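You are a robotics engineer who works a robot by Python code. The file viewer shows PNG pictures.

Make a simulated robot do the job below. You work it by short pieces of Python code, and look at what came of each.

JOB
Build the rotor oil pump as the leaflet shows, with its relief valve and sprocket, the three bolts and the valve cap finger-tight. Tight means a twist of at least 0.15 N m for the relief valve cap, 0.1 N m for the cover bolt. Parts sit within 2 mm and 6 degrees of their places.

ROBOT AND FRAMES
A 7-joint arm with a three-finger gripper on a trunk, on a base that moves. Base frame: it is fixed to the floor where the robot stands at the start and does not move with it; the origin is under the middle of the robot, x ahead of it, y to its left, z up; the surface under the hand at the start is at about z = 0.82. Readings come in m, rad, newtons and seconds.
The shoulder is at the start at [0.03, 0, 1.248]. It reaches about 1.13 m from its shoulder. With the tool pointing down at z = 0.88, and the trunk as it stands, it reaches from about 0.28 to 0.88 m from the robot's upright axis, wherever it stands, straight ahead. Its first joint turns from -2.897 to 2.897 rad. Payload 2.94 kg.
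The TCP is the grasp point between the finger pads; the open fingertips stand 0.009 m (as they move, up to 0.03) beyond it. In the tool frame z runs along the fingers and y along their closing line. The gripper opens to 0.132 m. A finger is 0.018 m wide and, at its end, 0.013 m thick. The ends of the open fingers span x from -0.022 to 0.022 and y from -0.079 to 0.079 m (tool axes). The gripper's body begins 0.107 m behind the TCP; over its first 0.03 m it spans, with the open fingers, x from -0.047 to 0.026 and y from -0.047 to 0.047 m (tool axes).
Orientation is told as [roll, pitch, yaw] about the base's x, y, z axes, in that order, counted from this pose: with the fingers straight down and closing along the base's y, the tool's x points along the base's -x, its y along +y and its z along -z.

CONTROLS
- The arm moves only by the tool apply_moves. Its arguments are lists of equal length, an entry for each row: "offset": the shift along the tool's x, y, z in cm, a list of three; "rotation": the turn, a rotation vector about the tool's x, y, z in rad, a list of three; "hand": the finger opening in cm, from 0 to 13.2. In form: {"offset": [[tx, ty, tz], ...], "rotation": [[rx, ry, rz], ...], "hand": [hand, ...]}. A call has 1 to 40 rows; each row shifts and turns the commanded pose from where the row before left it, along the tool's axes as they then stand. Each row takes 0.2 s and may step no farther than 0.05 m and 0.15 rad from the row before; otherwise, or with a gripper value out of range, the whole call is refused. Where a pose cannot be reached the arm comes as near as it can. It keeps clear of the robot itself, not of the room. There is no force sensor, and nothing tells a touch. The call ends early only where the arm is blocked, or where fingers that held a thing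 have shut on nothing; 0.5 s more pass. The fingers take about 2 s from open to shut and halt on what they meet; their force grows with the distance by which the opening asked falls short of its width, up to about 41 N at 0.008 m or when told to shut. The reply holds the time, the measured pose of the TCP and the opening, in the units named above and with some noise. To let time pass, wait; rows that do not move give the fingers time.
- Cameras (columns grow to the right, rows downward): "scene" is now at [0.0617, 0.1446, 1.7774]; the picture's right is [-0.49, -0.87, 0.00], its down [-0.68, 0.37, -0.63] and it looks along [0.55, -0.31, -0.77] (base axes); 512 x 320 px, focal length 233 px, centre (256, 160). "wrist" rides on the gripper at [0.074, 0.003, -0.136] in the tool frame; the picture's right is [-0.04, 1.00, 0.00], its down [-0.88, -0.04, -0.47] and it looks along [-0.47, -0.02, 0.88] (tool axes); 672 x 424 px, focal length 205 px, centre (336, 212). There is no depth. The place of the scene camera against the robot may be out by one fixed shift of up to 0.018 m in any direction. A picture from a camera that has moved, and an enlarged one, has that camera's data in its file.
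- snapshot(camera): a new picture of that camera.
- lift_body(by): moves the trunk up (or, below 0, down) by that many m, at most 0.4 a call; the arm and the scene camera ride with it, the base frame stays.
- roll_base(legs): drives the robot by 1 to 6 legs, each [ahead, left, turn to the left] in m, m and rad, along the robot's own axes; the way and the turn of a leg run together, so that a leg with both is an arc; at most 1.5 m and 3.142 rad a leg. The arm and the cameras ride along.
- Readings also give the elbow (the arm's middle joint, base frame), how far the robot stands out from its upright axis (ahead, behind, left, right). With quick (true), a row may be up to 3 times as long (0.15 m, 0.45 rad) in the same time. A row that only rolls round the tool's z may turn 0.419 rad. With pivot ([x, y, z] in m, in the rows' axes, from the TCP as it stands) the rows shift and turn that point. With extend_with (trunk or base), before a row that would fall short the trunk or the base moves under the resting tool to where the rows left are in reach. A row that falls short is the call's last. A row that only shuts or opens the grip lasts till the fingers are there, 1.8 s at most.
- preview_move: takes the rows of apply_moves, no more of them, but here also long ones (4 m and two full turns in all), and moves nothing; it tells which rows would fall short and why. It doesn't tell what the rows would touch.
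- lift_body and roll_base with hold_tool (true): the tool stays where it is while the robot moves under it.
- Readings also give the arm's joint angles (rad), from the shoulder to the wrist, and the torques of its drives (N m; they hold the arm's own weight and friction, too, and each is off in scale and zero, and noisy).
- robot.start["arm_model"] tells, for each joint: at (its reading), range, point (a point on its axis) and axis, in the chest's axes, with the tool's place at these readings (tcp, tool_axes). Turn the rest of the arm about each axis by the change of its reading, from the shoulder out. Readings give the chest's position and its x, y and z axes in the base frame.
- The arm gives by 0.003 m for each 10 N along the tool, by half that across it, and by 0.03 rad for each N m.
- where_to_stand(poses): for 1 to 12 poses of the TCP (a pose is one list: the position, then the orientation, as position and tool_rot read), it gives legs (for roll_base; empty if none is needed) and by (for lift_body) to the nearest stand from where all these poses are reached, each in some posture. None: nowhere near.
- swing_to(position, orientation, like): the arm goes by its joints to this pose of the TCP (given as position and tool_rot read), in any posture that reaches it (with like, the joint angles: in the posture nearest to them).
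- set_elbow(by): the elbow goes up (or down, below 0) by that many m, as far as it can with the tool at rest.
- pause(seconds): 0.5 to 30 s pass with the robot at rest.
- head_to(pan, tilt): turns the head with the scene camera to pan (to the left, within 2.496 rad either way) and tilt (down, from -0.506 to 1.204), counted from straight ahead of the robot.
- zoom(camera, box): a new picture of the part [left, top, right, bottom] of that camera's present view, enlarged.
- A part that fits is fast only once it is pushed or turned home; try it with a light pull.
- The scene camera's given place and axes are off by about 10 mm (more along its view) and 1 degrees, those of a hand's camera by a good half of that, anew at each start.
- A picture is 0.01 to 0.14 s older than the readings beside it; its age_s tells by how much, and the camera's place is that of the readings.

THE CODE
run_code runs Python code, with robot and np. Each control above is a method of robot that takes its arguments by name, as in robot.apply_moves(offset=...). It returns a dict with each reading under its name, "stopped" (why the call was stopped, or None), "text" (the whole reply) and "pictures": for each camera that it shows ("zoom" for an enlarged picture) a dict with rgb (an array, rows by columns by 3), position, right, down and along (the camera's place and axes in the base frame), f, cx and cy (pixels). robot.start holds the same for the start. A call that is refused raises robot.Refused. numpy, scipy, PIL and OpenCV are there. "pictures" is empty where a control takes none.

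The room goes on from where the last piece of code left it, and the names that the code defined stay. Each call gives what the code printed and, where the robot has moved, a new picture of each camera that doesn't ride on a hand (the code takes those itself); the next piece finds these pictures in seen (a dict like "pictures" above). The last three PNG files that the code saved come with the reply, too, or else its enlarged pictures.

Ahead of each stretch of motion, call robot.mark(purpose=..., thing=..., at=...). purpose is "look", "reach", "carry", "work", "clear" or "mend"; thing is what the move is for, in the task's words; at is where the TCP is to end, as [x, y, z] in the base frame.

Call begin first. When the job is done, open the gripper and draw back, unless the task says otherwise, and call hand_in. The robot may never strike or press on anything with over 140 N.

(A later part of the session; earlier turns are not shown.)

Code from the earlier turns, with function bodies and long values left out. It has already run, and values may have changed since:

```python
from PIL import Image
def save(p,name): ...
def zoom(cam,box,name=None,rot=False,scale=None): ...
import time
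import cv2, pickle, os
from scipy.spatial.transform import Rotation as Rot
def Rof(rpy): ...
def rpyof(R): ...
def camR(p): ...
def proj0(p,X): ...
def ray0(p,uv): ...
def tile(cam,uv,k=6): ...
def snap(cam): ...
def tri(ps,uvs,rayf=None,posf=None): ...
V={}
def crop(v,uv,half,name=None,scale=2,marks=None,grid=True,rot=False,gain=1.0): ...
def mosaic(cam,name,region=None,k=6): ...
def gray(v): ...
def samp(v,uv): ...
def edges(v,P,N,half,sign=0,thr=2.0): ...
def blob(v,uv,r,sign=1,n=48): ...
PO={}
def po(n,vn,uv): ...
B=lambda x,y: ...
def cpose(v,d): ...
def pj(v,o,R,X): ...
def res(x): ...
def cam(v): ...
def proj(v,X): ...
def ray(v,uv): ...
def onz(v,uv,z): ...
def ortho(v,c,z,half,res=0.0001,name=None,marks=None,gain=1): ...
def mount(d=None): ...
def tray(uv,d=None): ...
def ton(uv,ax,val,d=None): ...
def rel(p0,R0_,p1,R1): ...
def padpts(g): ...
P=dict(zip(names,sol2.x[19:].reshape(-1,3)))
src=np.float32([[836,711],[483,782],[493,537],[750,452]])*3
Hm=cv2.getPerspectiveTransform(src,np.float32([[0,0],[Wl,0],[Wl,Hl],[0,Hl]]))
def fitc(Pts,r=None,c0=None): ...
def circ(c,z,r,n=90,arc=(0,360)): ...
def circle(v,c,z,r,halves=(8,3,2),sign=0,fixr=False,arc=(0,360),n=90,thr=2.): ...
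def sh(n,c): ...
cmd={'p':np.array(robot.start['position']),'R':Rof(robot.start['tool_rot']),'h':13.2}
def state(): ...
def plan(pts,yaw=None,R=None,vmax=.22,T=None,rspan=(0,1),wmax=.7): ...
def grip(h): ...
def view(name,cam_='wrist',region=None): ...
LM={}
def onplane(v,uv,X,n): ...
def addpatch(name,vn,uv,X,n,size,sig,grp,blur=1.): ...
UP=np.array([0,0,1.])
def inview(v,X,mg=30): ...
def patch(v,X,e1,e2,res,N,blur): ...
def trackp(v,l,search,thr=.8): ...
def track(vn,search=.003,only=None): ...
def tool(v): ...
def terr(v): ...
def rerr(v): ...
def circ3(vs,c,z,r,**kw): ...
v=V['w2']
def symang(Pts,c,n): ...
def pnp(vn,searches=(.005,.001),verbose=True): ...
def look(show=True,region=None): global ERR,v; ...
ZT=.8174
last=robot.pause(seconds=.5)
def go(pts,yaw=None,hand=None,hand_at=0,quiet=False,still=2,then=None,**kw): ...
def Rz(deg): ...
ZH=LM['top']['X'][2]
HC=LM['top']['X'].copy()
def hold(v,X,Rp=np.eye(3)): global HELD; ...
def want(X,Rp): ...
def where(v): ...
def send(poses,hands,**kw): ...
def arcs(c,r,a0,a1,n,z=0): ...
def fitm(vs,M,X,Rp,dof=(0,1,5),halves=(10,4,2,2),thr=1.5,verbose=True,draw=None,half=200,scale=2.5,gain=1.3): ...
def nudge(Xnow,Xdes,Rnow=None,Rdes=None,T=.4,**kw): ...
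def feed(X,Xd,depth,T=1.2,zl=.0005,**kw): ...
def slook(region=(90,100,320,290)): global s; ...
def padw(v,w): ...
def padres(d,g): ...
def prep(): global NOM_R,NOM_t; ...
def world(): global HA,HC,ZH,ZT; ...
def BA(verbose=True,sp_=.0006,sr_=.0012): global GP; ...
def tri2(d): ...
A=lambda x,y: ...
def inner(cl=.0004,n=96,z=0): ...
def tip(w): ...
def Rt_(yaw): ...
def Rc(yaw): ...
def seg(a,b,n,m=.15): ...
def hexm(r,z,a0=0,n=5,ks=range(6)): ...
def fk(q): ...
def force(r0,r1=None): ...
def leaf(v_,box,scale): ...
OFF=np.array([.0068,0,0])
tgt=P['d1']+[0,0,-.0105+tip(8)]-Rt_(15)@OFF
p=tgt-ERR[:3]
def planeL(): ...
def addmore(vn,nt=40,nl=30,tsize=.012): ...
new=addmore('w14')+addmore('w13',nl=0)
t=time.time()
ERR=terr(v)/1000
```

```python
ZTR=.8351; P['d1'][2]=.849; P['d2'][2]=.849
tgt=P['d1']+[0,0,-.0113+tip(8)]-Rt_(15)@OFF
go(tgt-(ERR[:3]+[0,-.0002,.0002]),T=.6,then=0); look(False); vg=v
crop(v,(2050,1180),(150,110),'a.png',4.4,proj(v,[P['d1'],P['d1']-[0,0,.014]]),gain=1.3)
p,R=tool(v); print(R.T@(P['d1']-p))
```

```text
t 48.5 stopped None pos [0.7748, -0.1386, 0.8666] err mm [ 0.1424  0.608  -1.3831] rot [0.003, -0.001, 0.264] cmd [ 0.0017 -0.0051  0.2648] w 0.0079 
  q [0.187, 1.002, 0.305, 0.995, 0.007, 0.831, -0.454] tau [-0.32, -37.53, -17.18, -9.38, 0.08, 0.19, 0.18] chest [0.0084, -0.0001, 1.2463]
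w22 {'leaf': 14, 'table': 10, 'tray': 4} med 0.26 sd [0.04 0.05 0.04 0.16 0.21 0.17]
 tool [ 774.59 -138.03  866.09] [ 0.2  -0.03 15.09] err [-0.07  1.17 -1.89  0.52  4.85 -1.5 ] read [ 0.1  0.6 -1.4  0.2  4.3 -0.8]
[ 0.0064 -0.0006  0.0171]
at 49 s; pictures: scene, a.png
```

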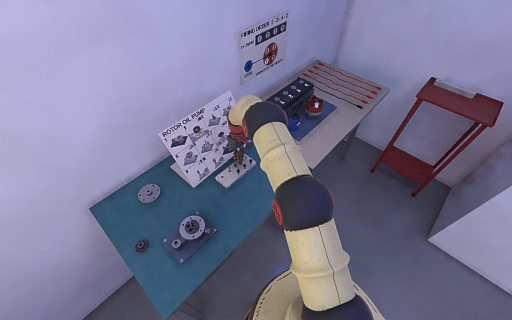

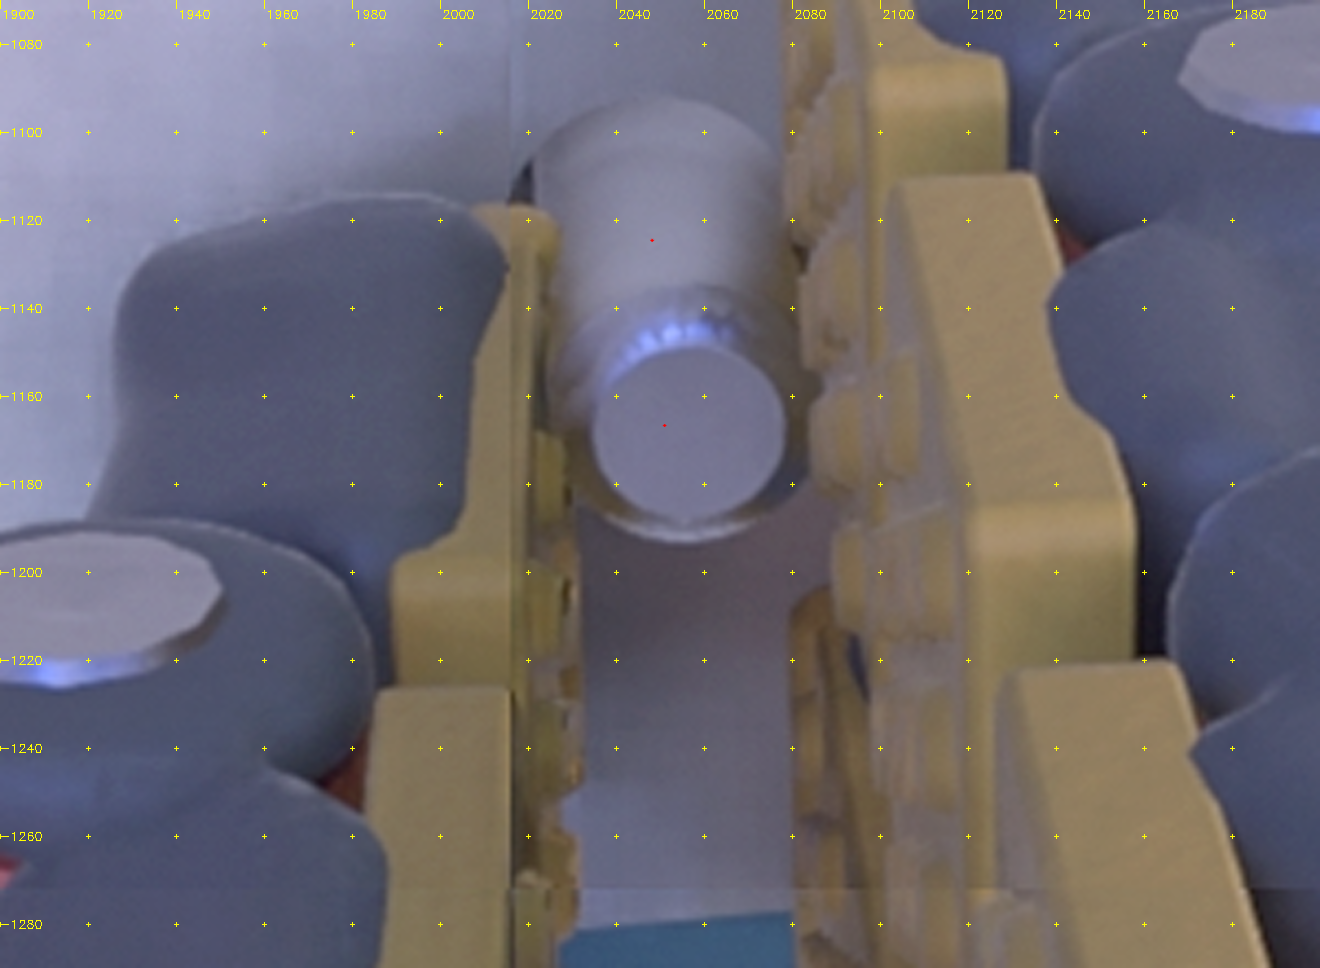

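```python
def onzt(v_,uv,zt):
    p,R=tool(v_); return p+R@ton(uv,2,zt)
c=circle(v,onz(v,np.array([2056.6,1168.2]),.849),.849,.0027,(2,2),thr=1,n=40); sh('top',c)
hold(v,c['c']-[0,0,.026],np.eye(3))
def rechuck(): # part axis along the fingers in y
    pass
ERR=np.array([-.3,1.2,-1.2,-1.5,2.5,1.4])/1000
H3=LM['h3']['X']; H1=LM['h1']['X']
def want2(X,yaw): return np.array(X)-Rt_(yaw)@HELD[0]-ERR[:3],Rc(yaw)
p,R=want2(H3+[0,0,.0035],-42)
robot.mark(purpose='carry',thing='dowel',at=(p-[0,0,.0155]).tolist())
go([[*cmd['p'][:2],.95],[*p[:2],.95],p],R=R,vmax=.15,rspan=(.12,.9),still=3); look(); X,Rp=where(v); print((X-H3)*1000)
crop(v,(2050,1130),(150,110),'b.png',4.4,proj(v,[X,X+Rp[:,2]*.026]),gain=1.3)
```

```text
top (array([ 768.68, -139.49,  849.  ]), 'd=5.48 frac 0.80 rms 0.040')
held at [ 6.11 -0.02 43.09] axis [   -0.6     3.5 -1000. ]
t 54.8 stopped None pos [0.576, 0.1824, 0.9208] err mm [-0.6444  2.2905 -1.9911] rot [-0.001, 0.004, -0.73] cmd [ 0.0028 -0.0009 -0.7344] w 0.0079 
  q [-0.321, 0.511, 0.504, 1.585, 0.003, 0.538, 1.047] tau [0.24, -28.02, -14.4, -6.41, -0.01, 0.07, 0.07] chest [0.0056, 0.0043, 1.2471]
w23 {'h0': 1, 'h1': 1, 'h2': 1, 'h4': 1, 'top': 1, 'leaf': 7, 'table': 70, 'r3': 1, 'tray': 1} med 0.35 sd [0.03 0.02 0.04 0.1  0.12 0.06]
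 tool [575.33 182.49 918.89] [ -0.14   0.17 -41.78] err [-1.31  2.39 -3.9  -1.43  6.31  5.19] read [-0.6  2.3 -2.   0.4  6.1  4.4]
part [570.6  186.55 875.82] tilt mrad [6.6 2.2] yaw -56.87
[-1.1946  1.1709  0.8166]
at 55 s; pictures: scene, a.png, b.png
```

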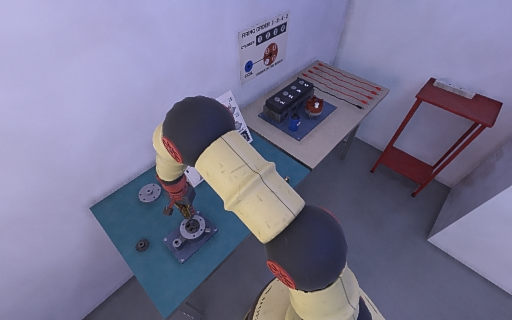

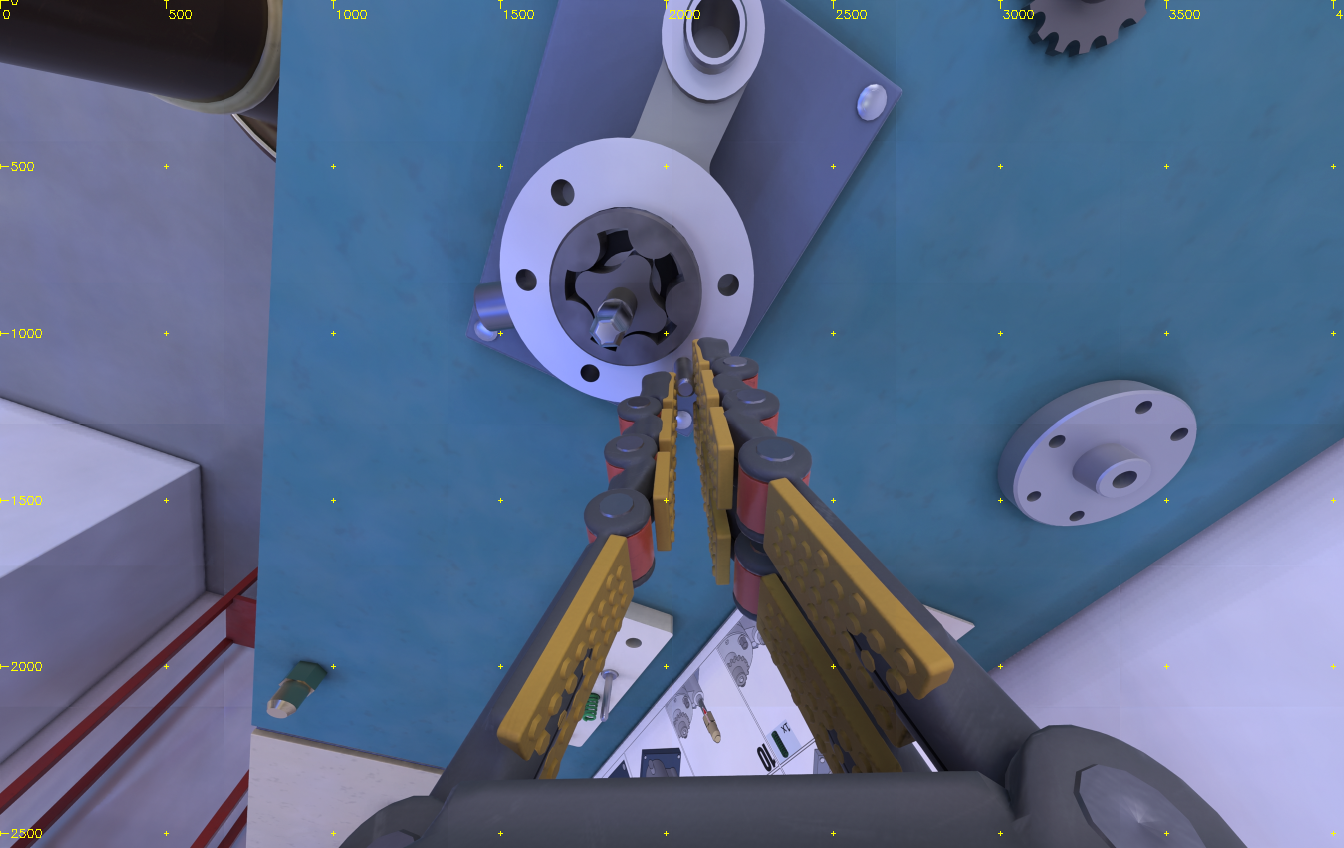

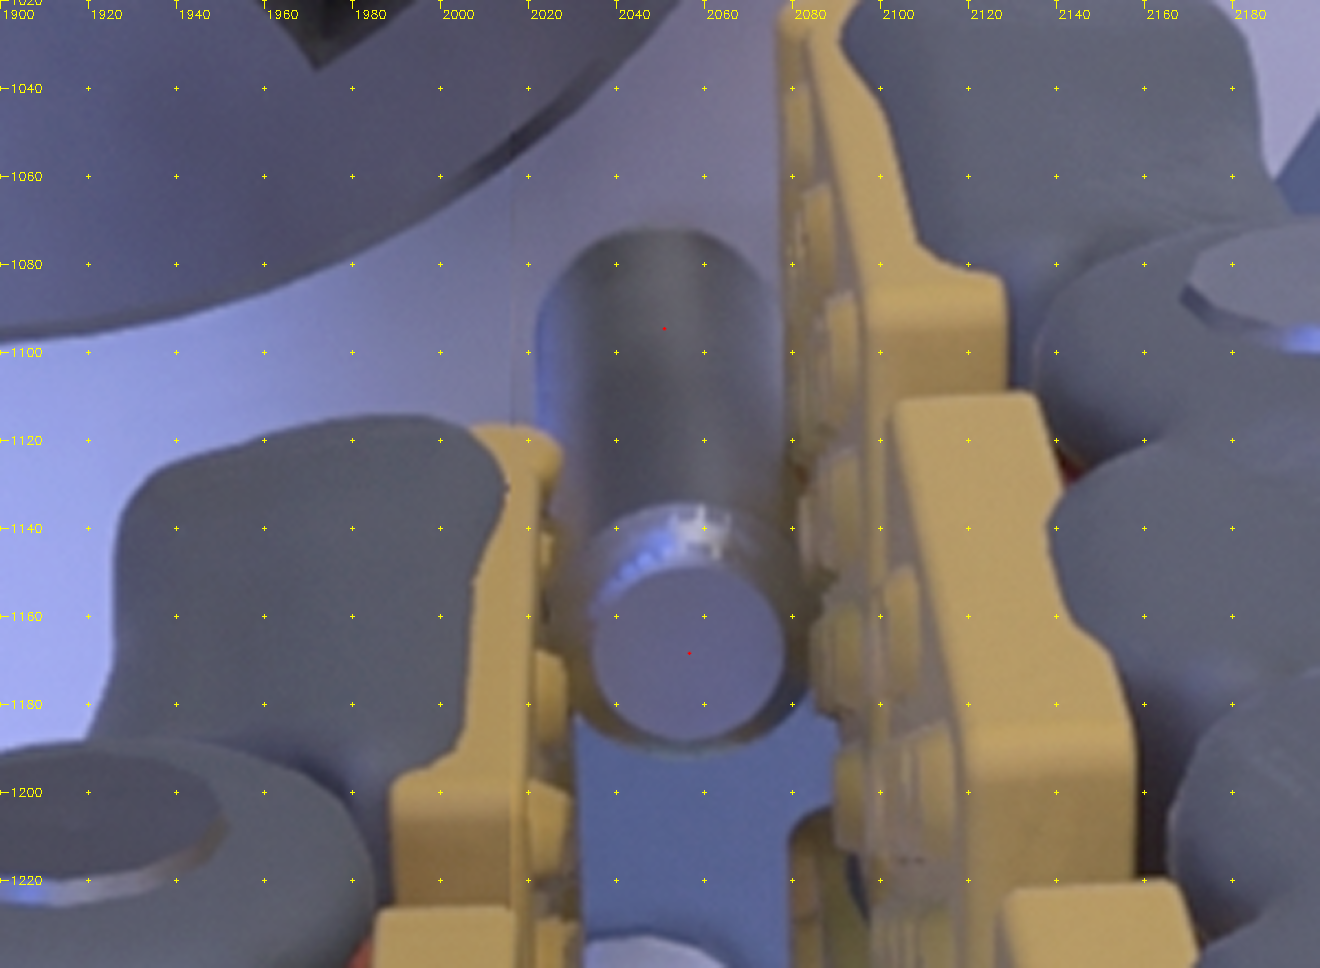

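```python
r0=last
def dowel(v_):
    X,Rp=where(v_); M=np.vstack([arcs((0,0),.00274,0,360,24,.026)]); X1,_=fitm(v_,M,X,Rp,dof=(0,1),halves=(4,2,2),thr=1); return X,Rp
d=H3-X; d[:2]*=.8; p=cmd['p']+[d[0],d[1],0]
go([p,p-[0,0,.0045]],T=1.2); force(r0); look(False); X,Rp=dowel(v); print((X-H3)*1000)
crop(v,(2050,1130),(150,130),'b.png',4,proj(v,circ(H3,ZH,.0041,24)),gain=1.3)
```

```text
t 56.5 stopped None pos [0.5769, 0.181, 0.9163] err mm [-0.7001  1.8272 -1.9911] rot [-0.003, 0.006, -0.73] cmd [ 0.0028 -0.0009 -0.7344] w 0.0079 
  q [-0.316, 0.524, 0.504, 1.574, 0.007, 0.541, 1.04] tau [0.31, -26.16, -14.24, -7.08, -0.1, -0.29, 0.09] chest [0.0056, 0.0037, 1.2466]
force [-1.4 -0.1  2.5] tau7 0.02
w24 {'h0': 1, 'h1': 1, 'h2': 1, 'h4': 1, 'top': 1, 'leaf': 7, 'table': 68, 'r3': 1, 'tray': 1} med 0.42 sd [0.02 0.02 0.03 0.1  0.11 0.07]
 tool [577.32 181.13 916.46] [ -0.23   0.3  -41.77] err [-0.28  1.96 -1.83 -0.9   9.08  5.43] read [-0.7  1.8 -2.   0.3  9.   4.5]
part [572.47 185.21 873.4 ] tilt mrad [9.4 1.6] yaw -56.86
fit [572.42 185.2  873.4 ] tilt [9.4 1.6] yaw -56.86 inl 22/24 med 0.10 sd [0.03 0.03]
[ 0.6775 -0.17   -1.5966]
at 57 s; pictures: scene, b.png
```

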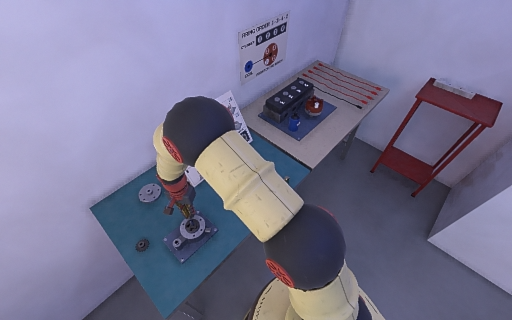

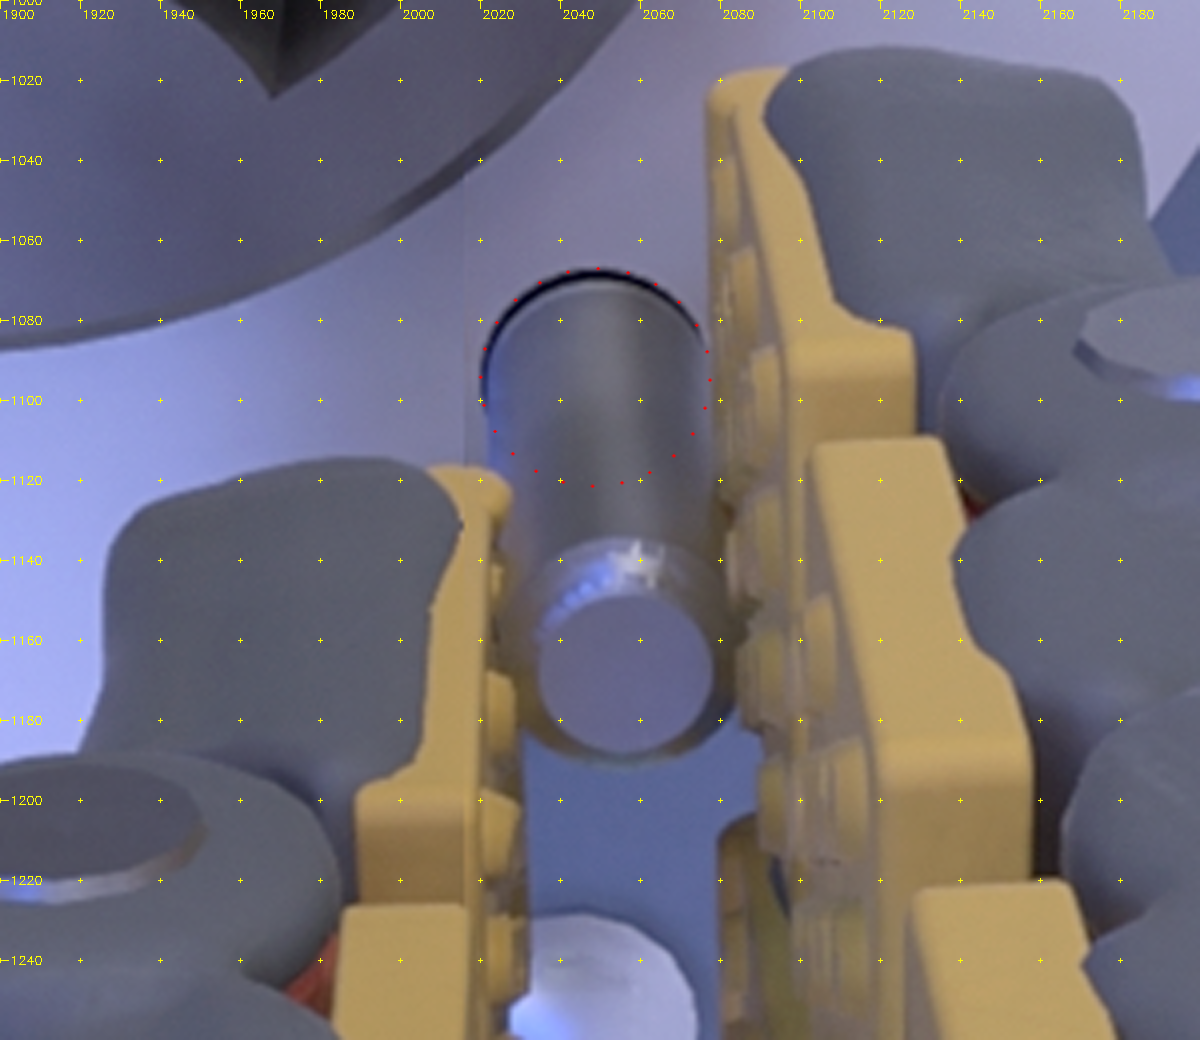

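```python
p,R=tool(v); cc=R.T@(HC-p); print('rotor centre in tool',cc,[np.hypot(cc[0]-a,cc[1]-b)-.029 for a,b in((.0223,.004),(.0093,-.019))])
def upright(Rp): 
    a=np.cross(Rp[:,2],UP); return Rot.from_rotvec(a).as_matrix()@Rp
def push(X,Rp,Xd,depths,T=1.2,Rd=None,**kw):
    p,R=tool(v); dR=(upright(Rp) if Rd is None else Rd)@Rp.T
    p1=v['cmd'][0]+np.array(Xd)+dR@(p-X)-p
    return go([p1-[0,0,d] for d in depths],R=dR@v['cmd'][1],T=T,rspan=(0,.3),**kw)
push(X,Rp,H3+[.0001,0,0],[.002,.012],T=1.4); force(r0); look(False); X,Rp=dowel(v); print((X-H3)*1000)
crop(v,(2050,1130),(150,130),'b.png',4,proj(v,circ(H3,ZH,.0041,24)),gain=1.3)
```

```text
rotor centre in tool [ 0.0406 -0.0216  0.0418] [np.float64(0.0024570686948241875), np.float64(0.00241923937243153)]
t 58.4 stopped None pos [0.5767, 0.1809, 0.9062] err mm [ 0.0802  1.6276 -1.7245] rot [0.003, -0.005, -0.737] cmd [ 0.0103 -0.0067 -0.7345] w 0.0079 
  q [-0.321, 0.531, 0.517, 1.576, -0.007, 0.508, 1.063] tau [0.1, -28.69, -15.34, -7.6, 0.1, -0.38, 0.12] chest [0.0061, 0.0037, 1.2466]
force [-1.3 -0.9 -0.3] tau7 0.05
w25 {'h0': 1, 'h1': 1, 'h2': 1, 'h4': 1, 'top': 1, 'leaf': 6, 'table': 68, 'r3': 1, 'tray': 1} med 0.43 sd [0.02 0.02 0.03 0.09 0.11 0.07]
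 tool [576.72 181.42 906.  ] [  0.09  -0.33 -42.2 ] err [ 0.1   2.15 -1.93 -5.87  6.5  -2.14] read [ 0.1  1.6 -1.7 -4.2  6.1 -2.6]
part [572.41 185.39 862.87] tilt mrad [-2.6  5. ] yaw -57.29
fit [572.38 185.35 862.87] tilt [-2.6  5. ] yaw -57.29 inl 22/24 med 0.14 sd [0.03 0.02]
[  0.6225   0.006  -12.1292]
at 58 s; pictures: scene, b.png
```

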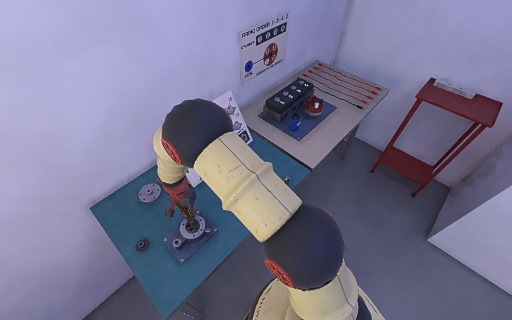

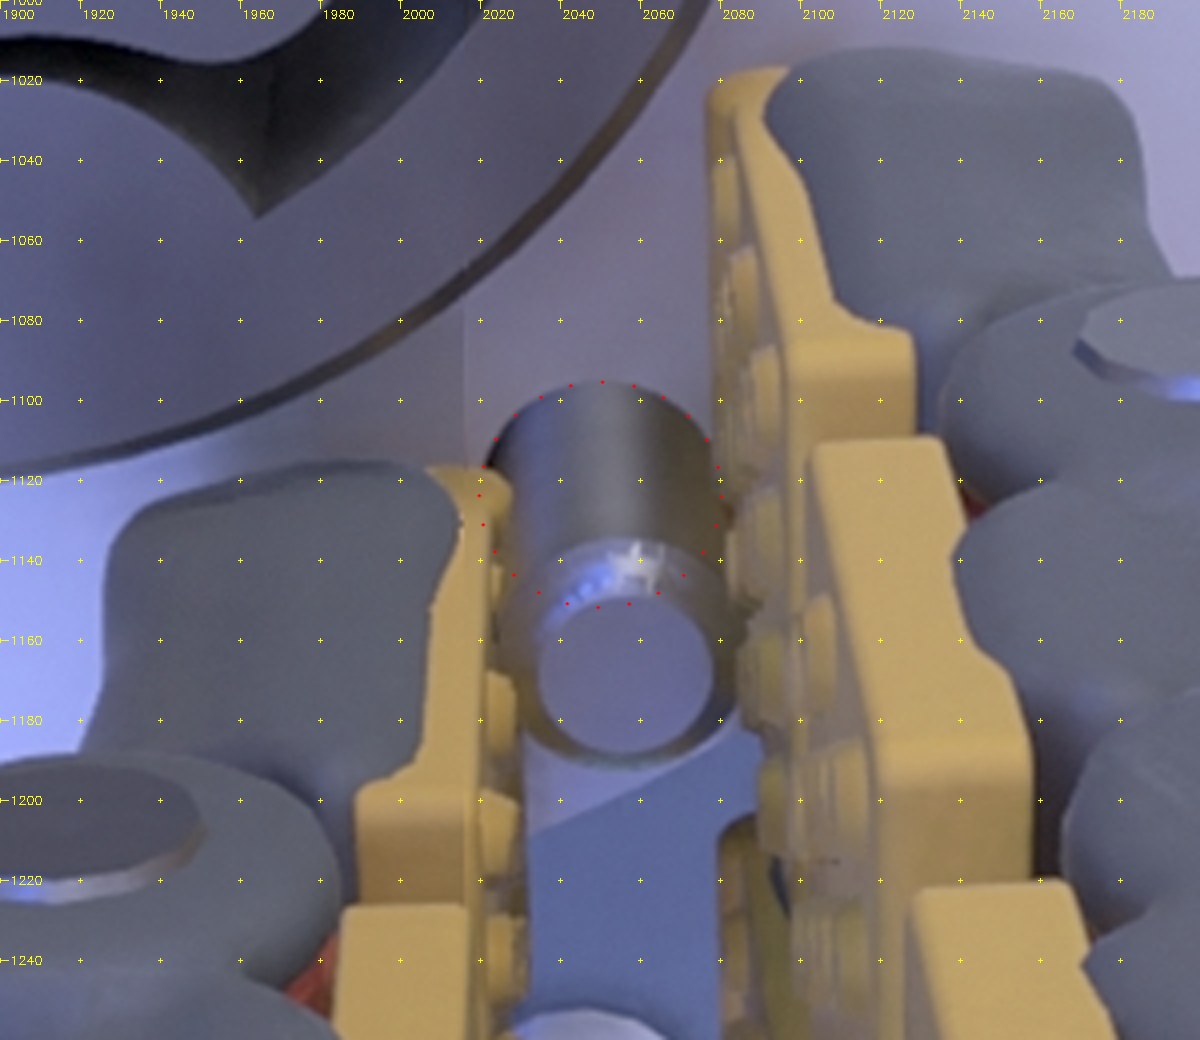

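```python
robot.mark(purpose='work',thing='dowel',at=last['position'])
pseat=cmd['p']+[-.0004,0,0]
go(pseat-[0,0,.005],T=.6); force(r0); look(False); X,Rp=dowel(v); print((X-H3)*1000)
crop(v,(2050,1130),(150,130),'b.png',3,gain=1.3)
```

```text
t 59.5 stopped None pos [0.5765, 0.181, 0.9059] err mm [0.2802 1.7276 2.9755] rot [0.005, -0.007, -0.736] cmd [ 0.0103 -0.0067 -0.7345] w 0.0079 
  q [-0.321, 0.532, 0.517, 1.574, -0.005, 0.506, 1.063] tau [-0.64, -24.07, -12.75, -5.99, 0.29, -0.39, 0.1] chest [0.0051, 0.0033, 1.2467]
force [-1.1 -2.2  6.5] tau7 0.03
w26 {'h0': 1, 'h1': 1, 'h2': 1, 'h4': 1, 'top': 1, 'leaf': 6, 'table': 67, 'r3': 1, 'tray': 1} med 0.42 sd [0.02 0.02 0.03 0.09 0.12 0.06]
 tool [576.54 181.48 905.67] [  0.27  -0.4  -42.19] err [ 0.32  2.21  2.75 -4.26  3.52 -1.96] read [ 0.3  1.7  3.  -4.1  3.3 -1.6]
part [572.36 185.52 862.54] tilt mrad [-5.5  3.3] yaw -57.28
fit [572.33 185.47 862.54] tilt [-5.5  3.3] yaw -57.28 inl 22/24 med 0.16 sd [0.03 0.03]
[  0.5662   0.1391 -12.4587]
at 60 s; pictures: scene, b.png
```

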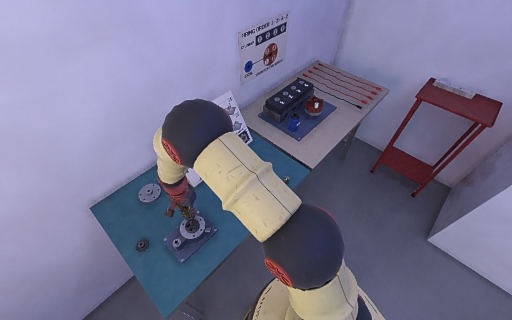

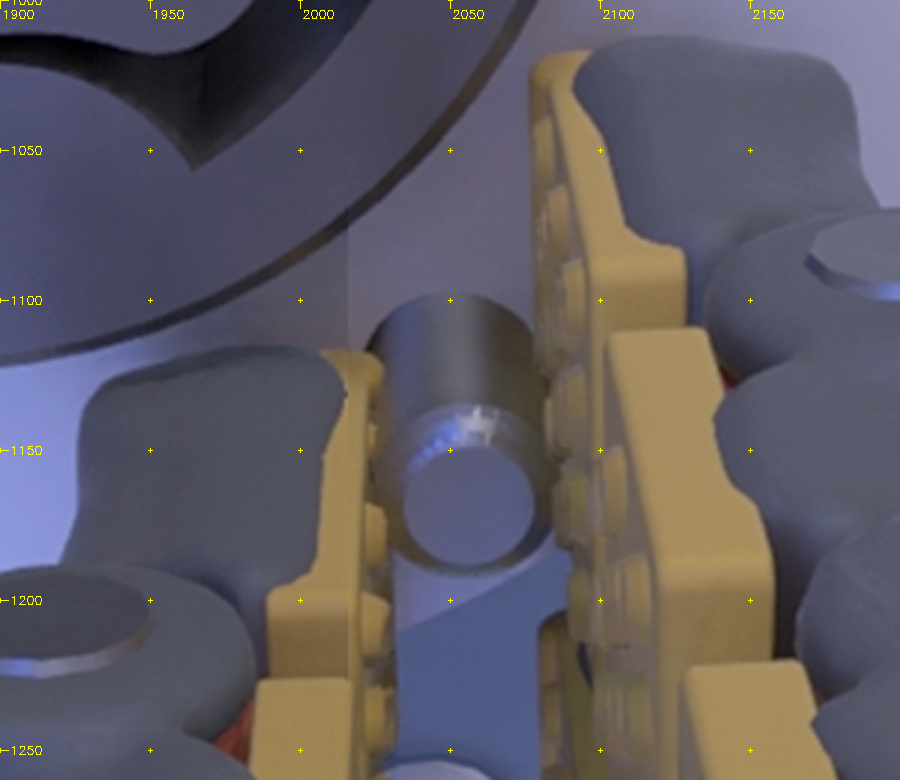

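```python
robot.mark(purpose='clear',thing='dowel',at=[*cmd['p'][:2],.94])
send([(pseat,cmd['R']),(pseat+[0,0,.001],cmd['R']),(pseat+[0,0,.001],cmd['R'])],[0,1.5,1.5]); state()
ERR=np.array([.3,1.0,-2.1,.3,3.5,-1.5])/1000
OFF=np.array([-.0063,0,0])
tgt=P['d2']+[0,0,-.0113+tip(8)]-Rt_(18)@OFF
robot.mark(purpose='reach',thing='dowel',at=tgt.tolist())
p=tgt-ERR[:3]
if last['width']>.012:
    go([[*cmd['p'][:2],.96],[*p[:2],.93],p+[0,0,.015]],R=Rc(18),hand=2.0,hand_at=.3,vmax=.2,rspan=(.15,.9),still=3); look()
    c=circle(v,P['d2'],.849,.0027,(8,3,2),thr=1,n=40); sh('top',c); print(P['d2'])
    crop(v,(2050,1150),(300,200),'b.png',2.2,proj(v,[P[k] for k in('d1','d2','spring')]))
```

```text
t 60.5 stopped None pos [0.576, 0.1804, 0.9063] err mm [-0.2198  1.1276 -2.6245] rot [0.003, -0.007, -0.736] cmd [ 0.0103 -0.0067 -0.7345] w 0.0151 
  q [-0.319, 0.527, 0.517, 1.58, -0.007, 0.506, 1.061] tau [-0.6, -27.91, -14.67, -6.9, -0.01, 0.14, 0.16] chest [0.0066, 0.0042, 1.2457]
t 65.8 stopped None pos [0.7733, -0.1763, 0.8795] err mm [-0.2704  1.0331 -3.491 ] rot [-0.002, -0.002, 0.318] cmd [-0.0014 -0.0032  0.3157] w 0.0204 
  q [0.236, 0.998, 0.29, 0.988, 0.002, 0.857, -0.553] tau [-0.36, -38.37, -17.44, -8.84, 0.12, 0.13, 0.14] chest [0.008, -0.0007, 1.2467]
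w27 {'leaf': 11, 'table': 10, 'tray': 2} med 0.58 sd [0.09 0.05 0.06 0.2  0.35 0.23]
 tool [ 773.34 -176.02  880.75] [-0.07 -0.07 18.23] err [-0.23  1.32 -2.24 -0.52  1.91  2.54] read [-0.3  1.  -3.5 -1.   1.   2.3]
top (array([ 780.1 , -174.63,  849.  ]), 'd=6.07 frac 0.47 rms 0.056')
[ 0.7799 -0.1744  0.849 ]
at 66 s; pictures: scene, a.png, b.png
```

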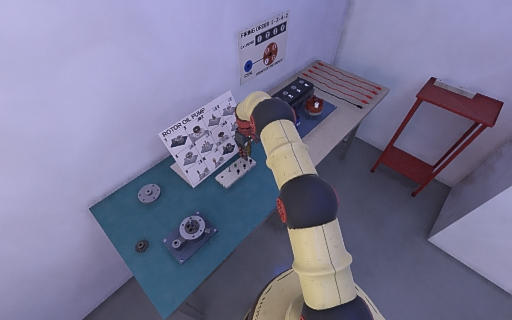

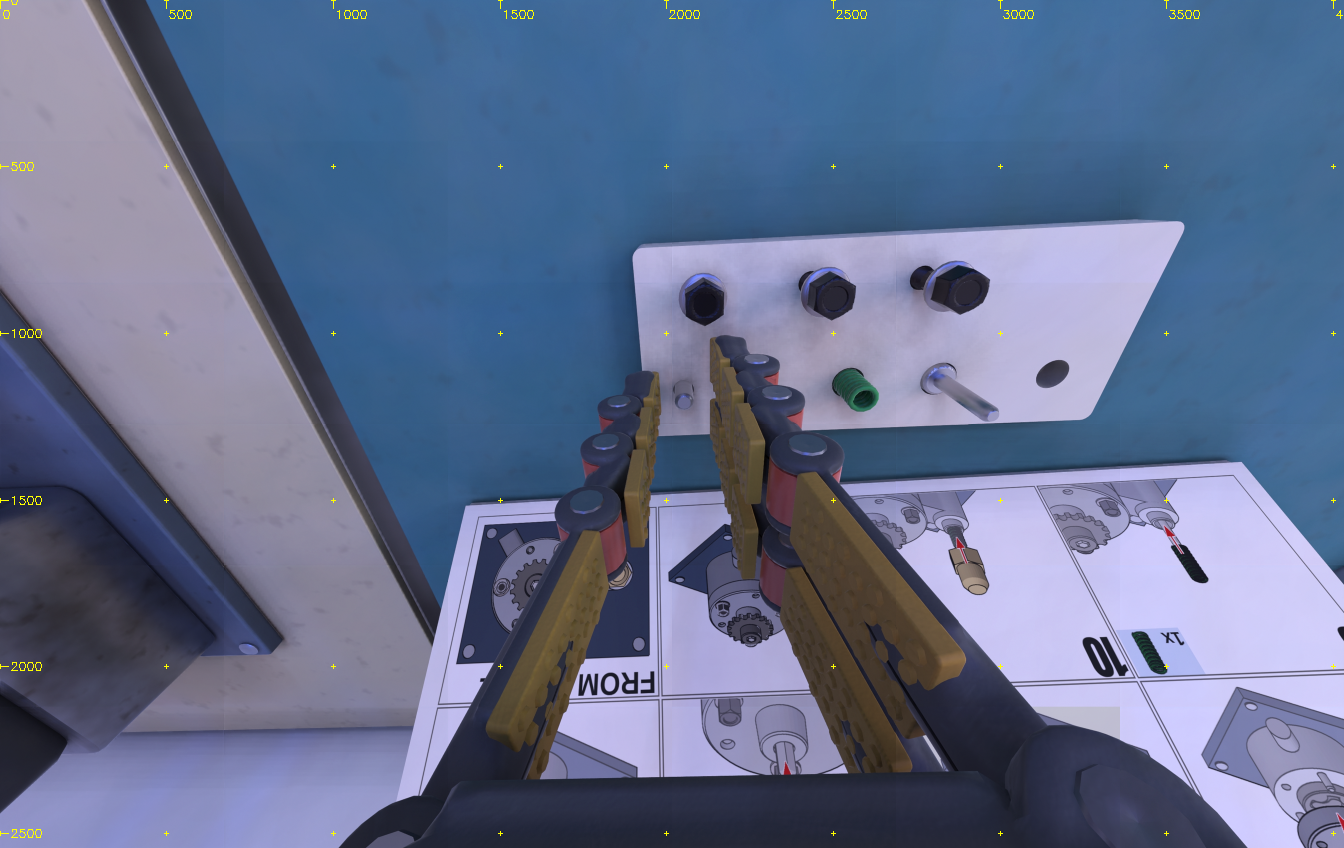

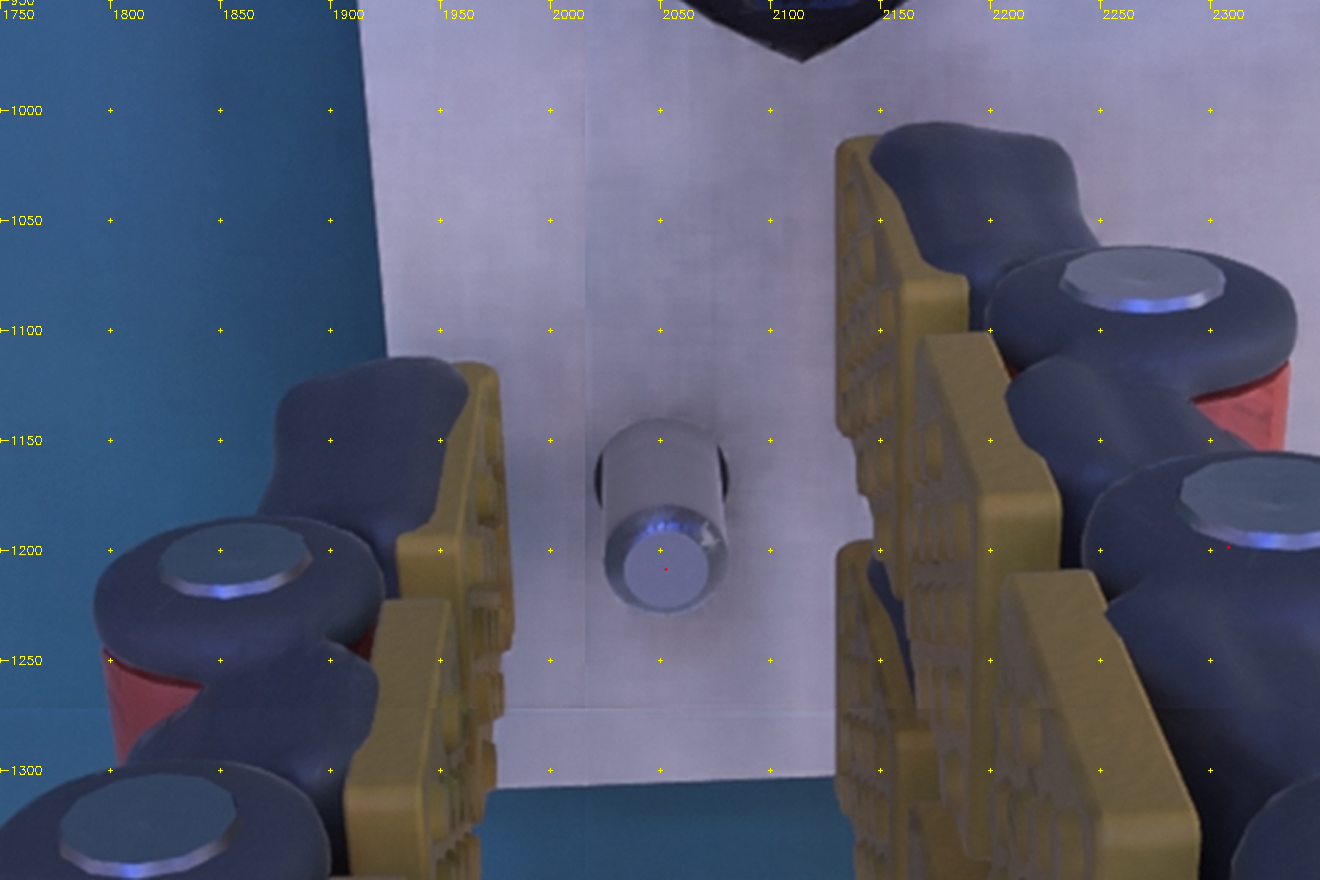

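```python
go(tgt-(ERR[:3]+[0.0001,0,.0002]),T=.8,then=0); look(False); vg=v
crop(v,(2050,1220),(150,110),'a.png',4.4,proj(v,[P['d2'],P['d2']-[0,0,.014]]),gain=1.3)
X,Rp=fitm(v,arcs((0,0),.00274,0,360,24,.026),P['d2']-[0,0,.026],np.eye(3),dof=(0,1),halves=(5,2,2),thr=1); hold(v,X,Rp)
```

```text
t 68.3 stopped None pos [0.7757, -0.1761, 0.8662] err mm [ 1.7025  1.5503 -1.7303] rot [0.0, -0.001, 0.318] cmd [-0.0014 -0.0032  0.3157] w 0.0078 
  q [0.234, 1.028, 0.29, 0.967, 0.002, 0.852, -0.553] tau [-0.24, -38.11, -17.45, -9.37, 0.11, 0.12, 0.14] chest [0.008, -0.0008, 1.2467]
w28 {'leaf': 12, 'table': 5, 'tray': 2} med 0.30 sd [0.08 0.05 0.09 0.23 0.48 0.21]
 tool [ 774.98 -176.15  866.1 ] [ 0.02  0.03 18.24] err [ 0.98  1.5  -1.83  0.39  4.11  2.68] read [ 1.7  1.6 -1.7  0.6  2.6  2.3]
fit [ 780.28 -174.48  823.  ] tilt [0. 0.] yaw 0.00 inl 19/24 med 0.14 sd [0.03 0.02]
held at [-5.58 -0.09 43.1 ] axis [    0.5     0.3 -1000. ]
at 68 s; pictures: scene, a.png
```

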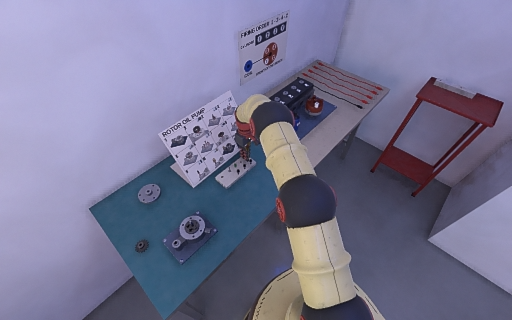

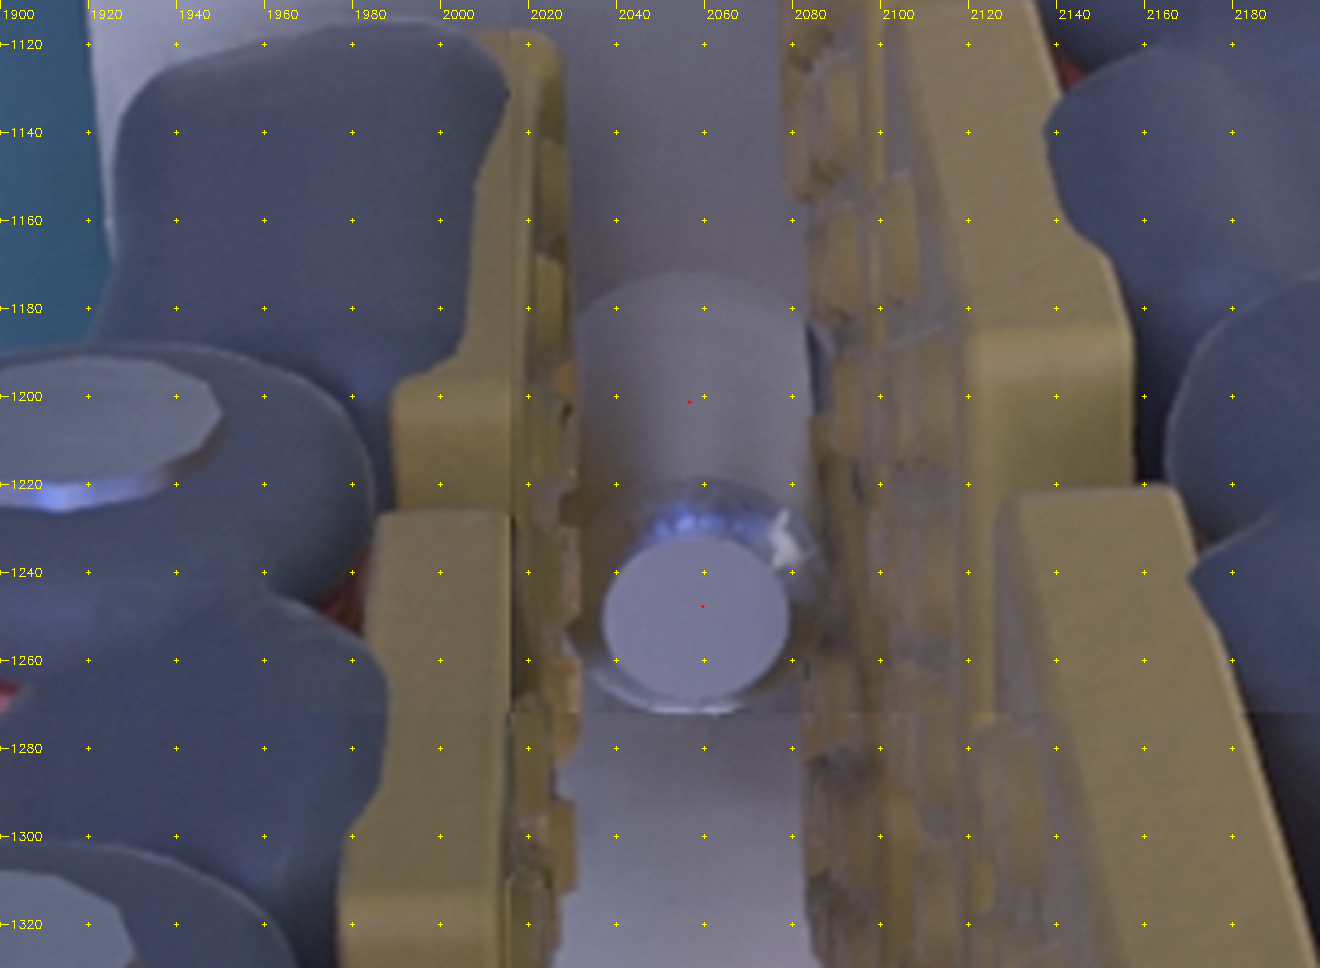

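```python
ERR=np.array([-.3,1.9,-2.0,-1.5,5,-2])/1000
p,R=want2(H1+[0,0,.0045],73)
cc=Rt_(73).T@(HC-H1)+HELD[0]; print([np.hypot(cc[0]-a,cc[1]-b)-.029 for a,b in((-.022,.004),(-.009,-.019))])
robot.mark(purpose='carry',thing='dowel',at=(p-[0,0,.0165]).tolist())
go([[*cmd['p'][:2],.95],[*p[:2],.95],p],R=R,vmax=.16,rspan=(.12,.9),still=3); look(); X,Rp=dowel(v); print((X-H1)*1000)
M_D=np.vstack([arcs((0,0),.004,0,360,24,.0017),arcs((0,0),.00274,0,360,24,.026)])
crop(v,(2050,1200),(150,110),'b.png',4.4,proj(v,X+M_D[:,:3]@Rp.T),gain=1.3)
```

```text
[np.float64(0.0019194197820796323), np.float64(0.0013212521108979282)]
t 74.8 stopped None pos [0.5023, 0.1616, 0.9232] err mm [ 1.8222  2.5277 -1.4208] rot [0.001, 0.002, 1.274] cmd [-0.0043 -0.0029  1.2761] w 0.0078 
  q [-0.328, 0.344, 0.614, 1.752, 0.0, 0.428, -0.948] tau [-0.03, -23.86, -13.73, -5.23, 0.07, 0.21, 0.1] chest [0.0055, 0.0016, 1.2465]
w29 {'h2': 1, 'leaf': 2, 'table': 52, 'r0': 1, 'r1': 1, 'r2': 1, 'r3': 1, 'tray': 1} med 0.56 sd [0.05 0.07 0.06 0.24 0.21 0.14]
 tool [500.93 161.3  922.51] [ 0.09  0.09 73.07] err [ 0.45  2.23 -2.11 -2.48  6.93 -0.7 ] read [ 1.8  2.5 -1.4 -3.1  6.5 -2.1]
part [502.56 166.57 879.4 ] tilt mrad [1.5 0.5] yaw 54.84
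fit [502.54 166.56 879.4 ] tilt [1.5 0.5] yaw 54.84 inl 23/24 med 0.12 sd [0.02 0.03]
[0.6639 0.2859 4.377 ]
at 75 s; pictures: scene, a.png, b.png
```

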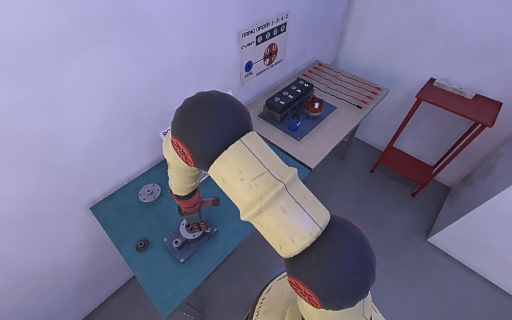

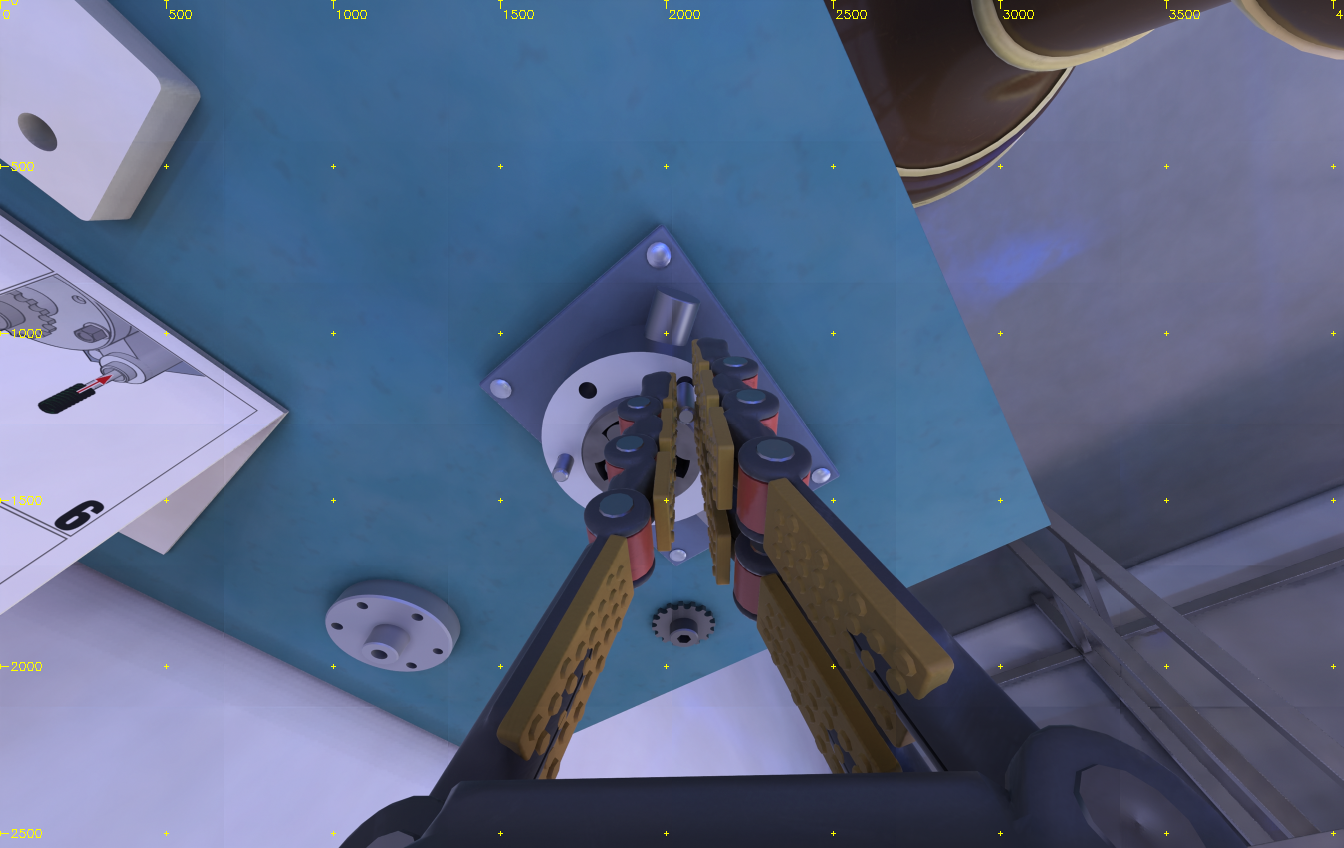

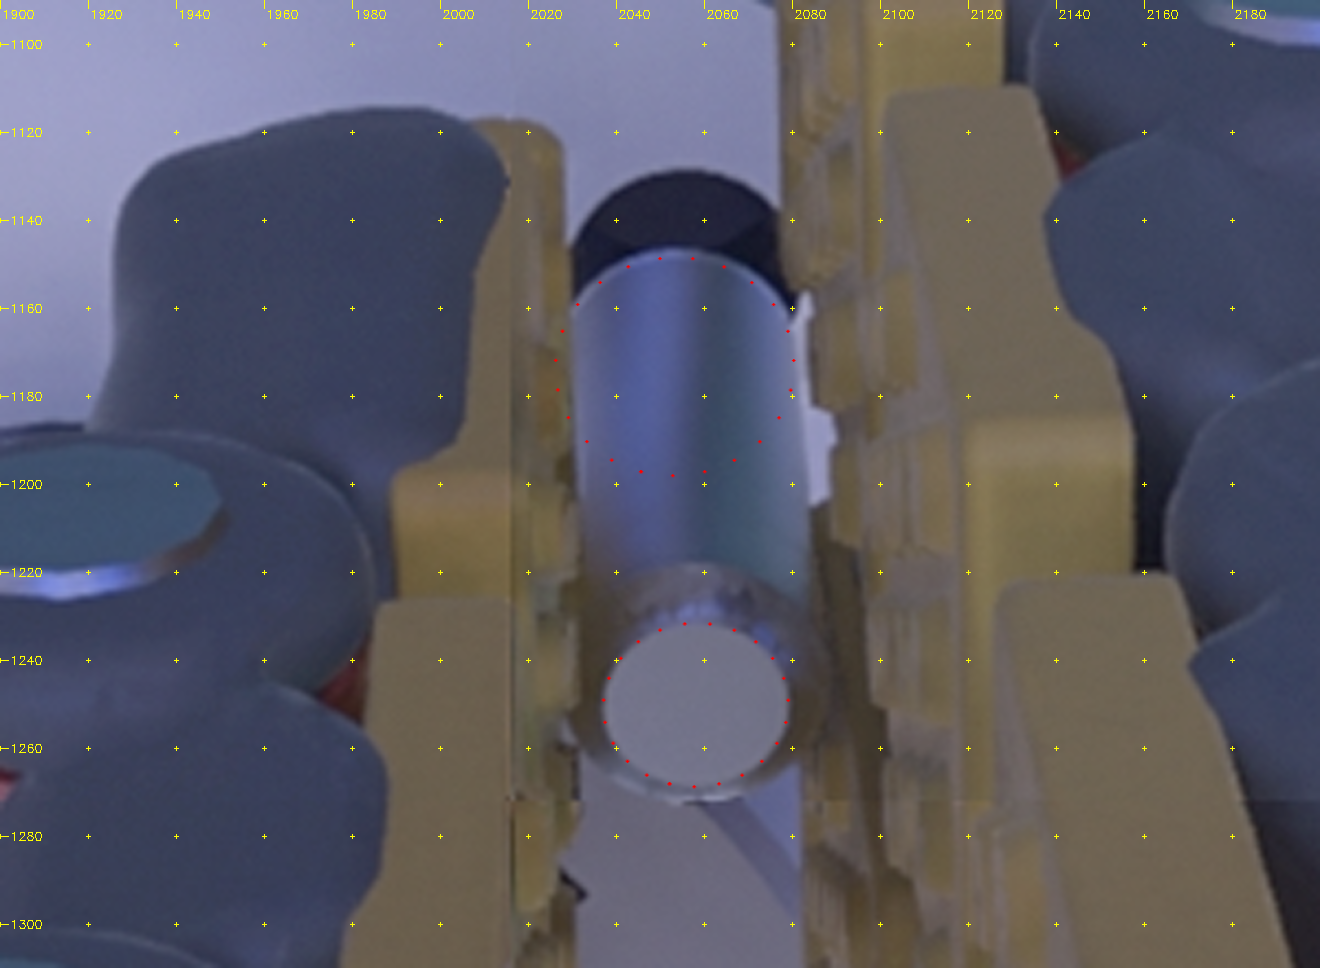

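```python
c=circle(v,H1,ZH,.00408,(3,2),fixr=True,arc=(200,305),n=20); sh('hole',c); print(H1)
r0=last; Xb=X+tool(v)[1]@[.0003,0,0]
push(Xb,Rp,c['c'],[-.002,.005],T=1.2,still=1); F=force(r0)
if F[2]<3 and last['position'][2]-cmd['p'][2]<0:
    pseat=cmd['p']-[0,0,.0072]
    go(pseat-[0,0,.004],T=1.0); force(r0)
look(False); X,Rp=dowel(v); print((X-H1)*1000)
crop(v,(2050,1200),(150,110),'b.png',4,gain=1.3)
```

```text
hole (array([501.93, 166.19, 875.  ]), 'd=8.16 frac 1.00 rms 0.018')
[0.5019 0.1663 0.875 ]
t 76.3 stopped None pos [0.5001, 0.1614, 0.9136] err mm [ 0.2299  2.4492 -1.6152] rot [-0.006, -0.001, 1.274] cmd [-0.0056 -0.0038  1.2761] w 0.0078 
  q [-0.33, 0.356, 0.627, 1.749, -0.005, 0.4, -0.941] tau [-0.93, -24.08, -13.74, -5.35, 0.12, -0.04, 0.11] chest [0.0053, 0.0015, 1.2465]
force [-0.3 -1.4  0.8] tau7 0.01
t 77.7 stopped None pos [0.5002, 0.1615, 0.9055] err mm [0.3299 2.5492 1.4848] rot [-0.003, -0.003, 1.275] cmd [-0.0056 -0.0038  1.2761] w 0.0078 
  q [-0.328, 0.374, 0.632, 1.738, 0.0, 0.389, -0.948] tau [-0.12, -18.68, -10.9, -4.35, 0.17, -0.28, 0.1] chest [0.0033, 0.0018, 1.2466]
force [-1.6 -1.  10.3] tau7 0.00
w30 {'h2': 1, 'table': 52, 'r0': 1, 'r1': 1, 'r2': 1, 'r3': 1, 'tray': 1} med 0.73 sd [0.05 0.06 0.05 0.24 0.22 0.17]
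 tool [500.33 161.14 905.57] [-0.39 -0.2  73.12] err [ 0.46  2.19  1.56 -0.61 -1.08  0.12] read [ 0.3  2.5  1.5 -0.   2.8 -1.1]
part [502.35 166.52 862.49] tilt mrad [-8.  -1.9] yaw 54.88
fit [502.35 166.51 862.49] tilt [-8.  -1.9] yaw 54.88 inl 24/24 med 0.10 sd [0.02 0.03]
[  0.4629   0.2316 -12.5287]
at 78 s; pictures: scene, b.png
```

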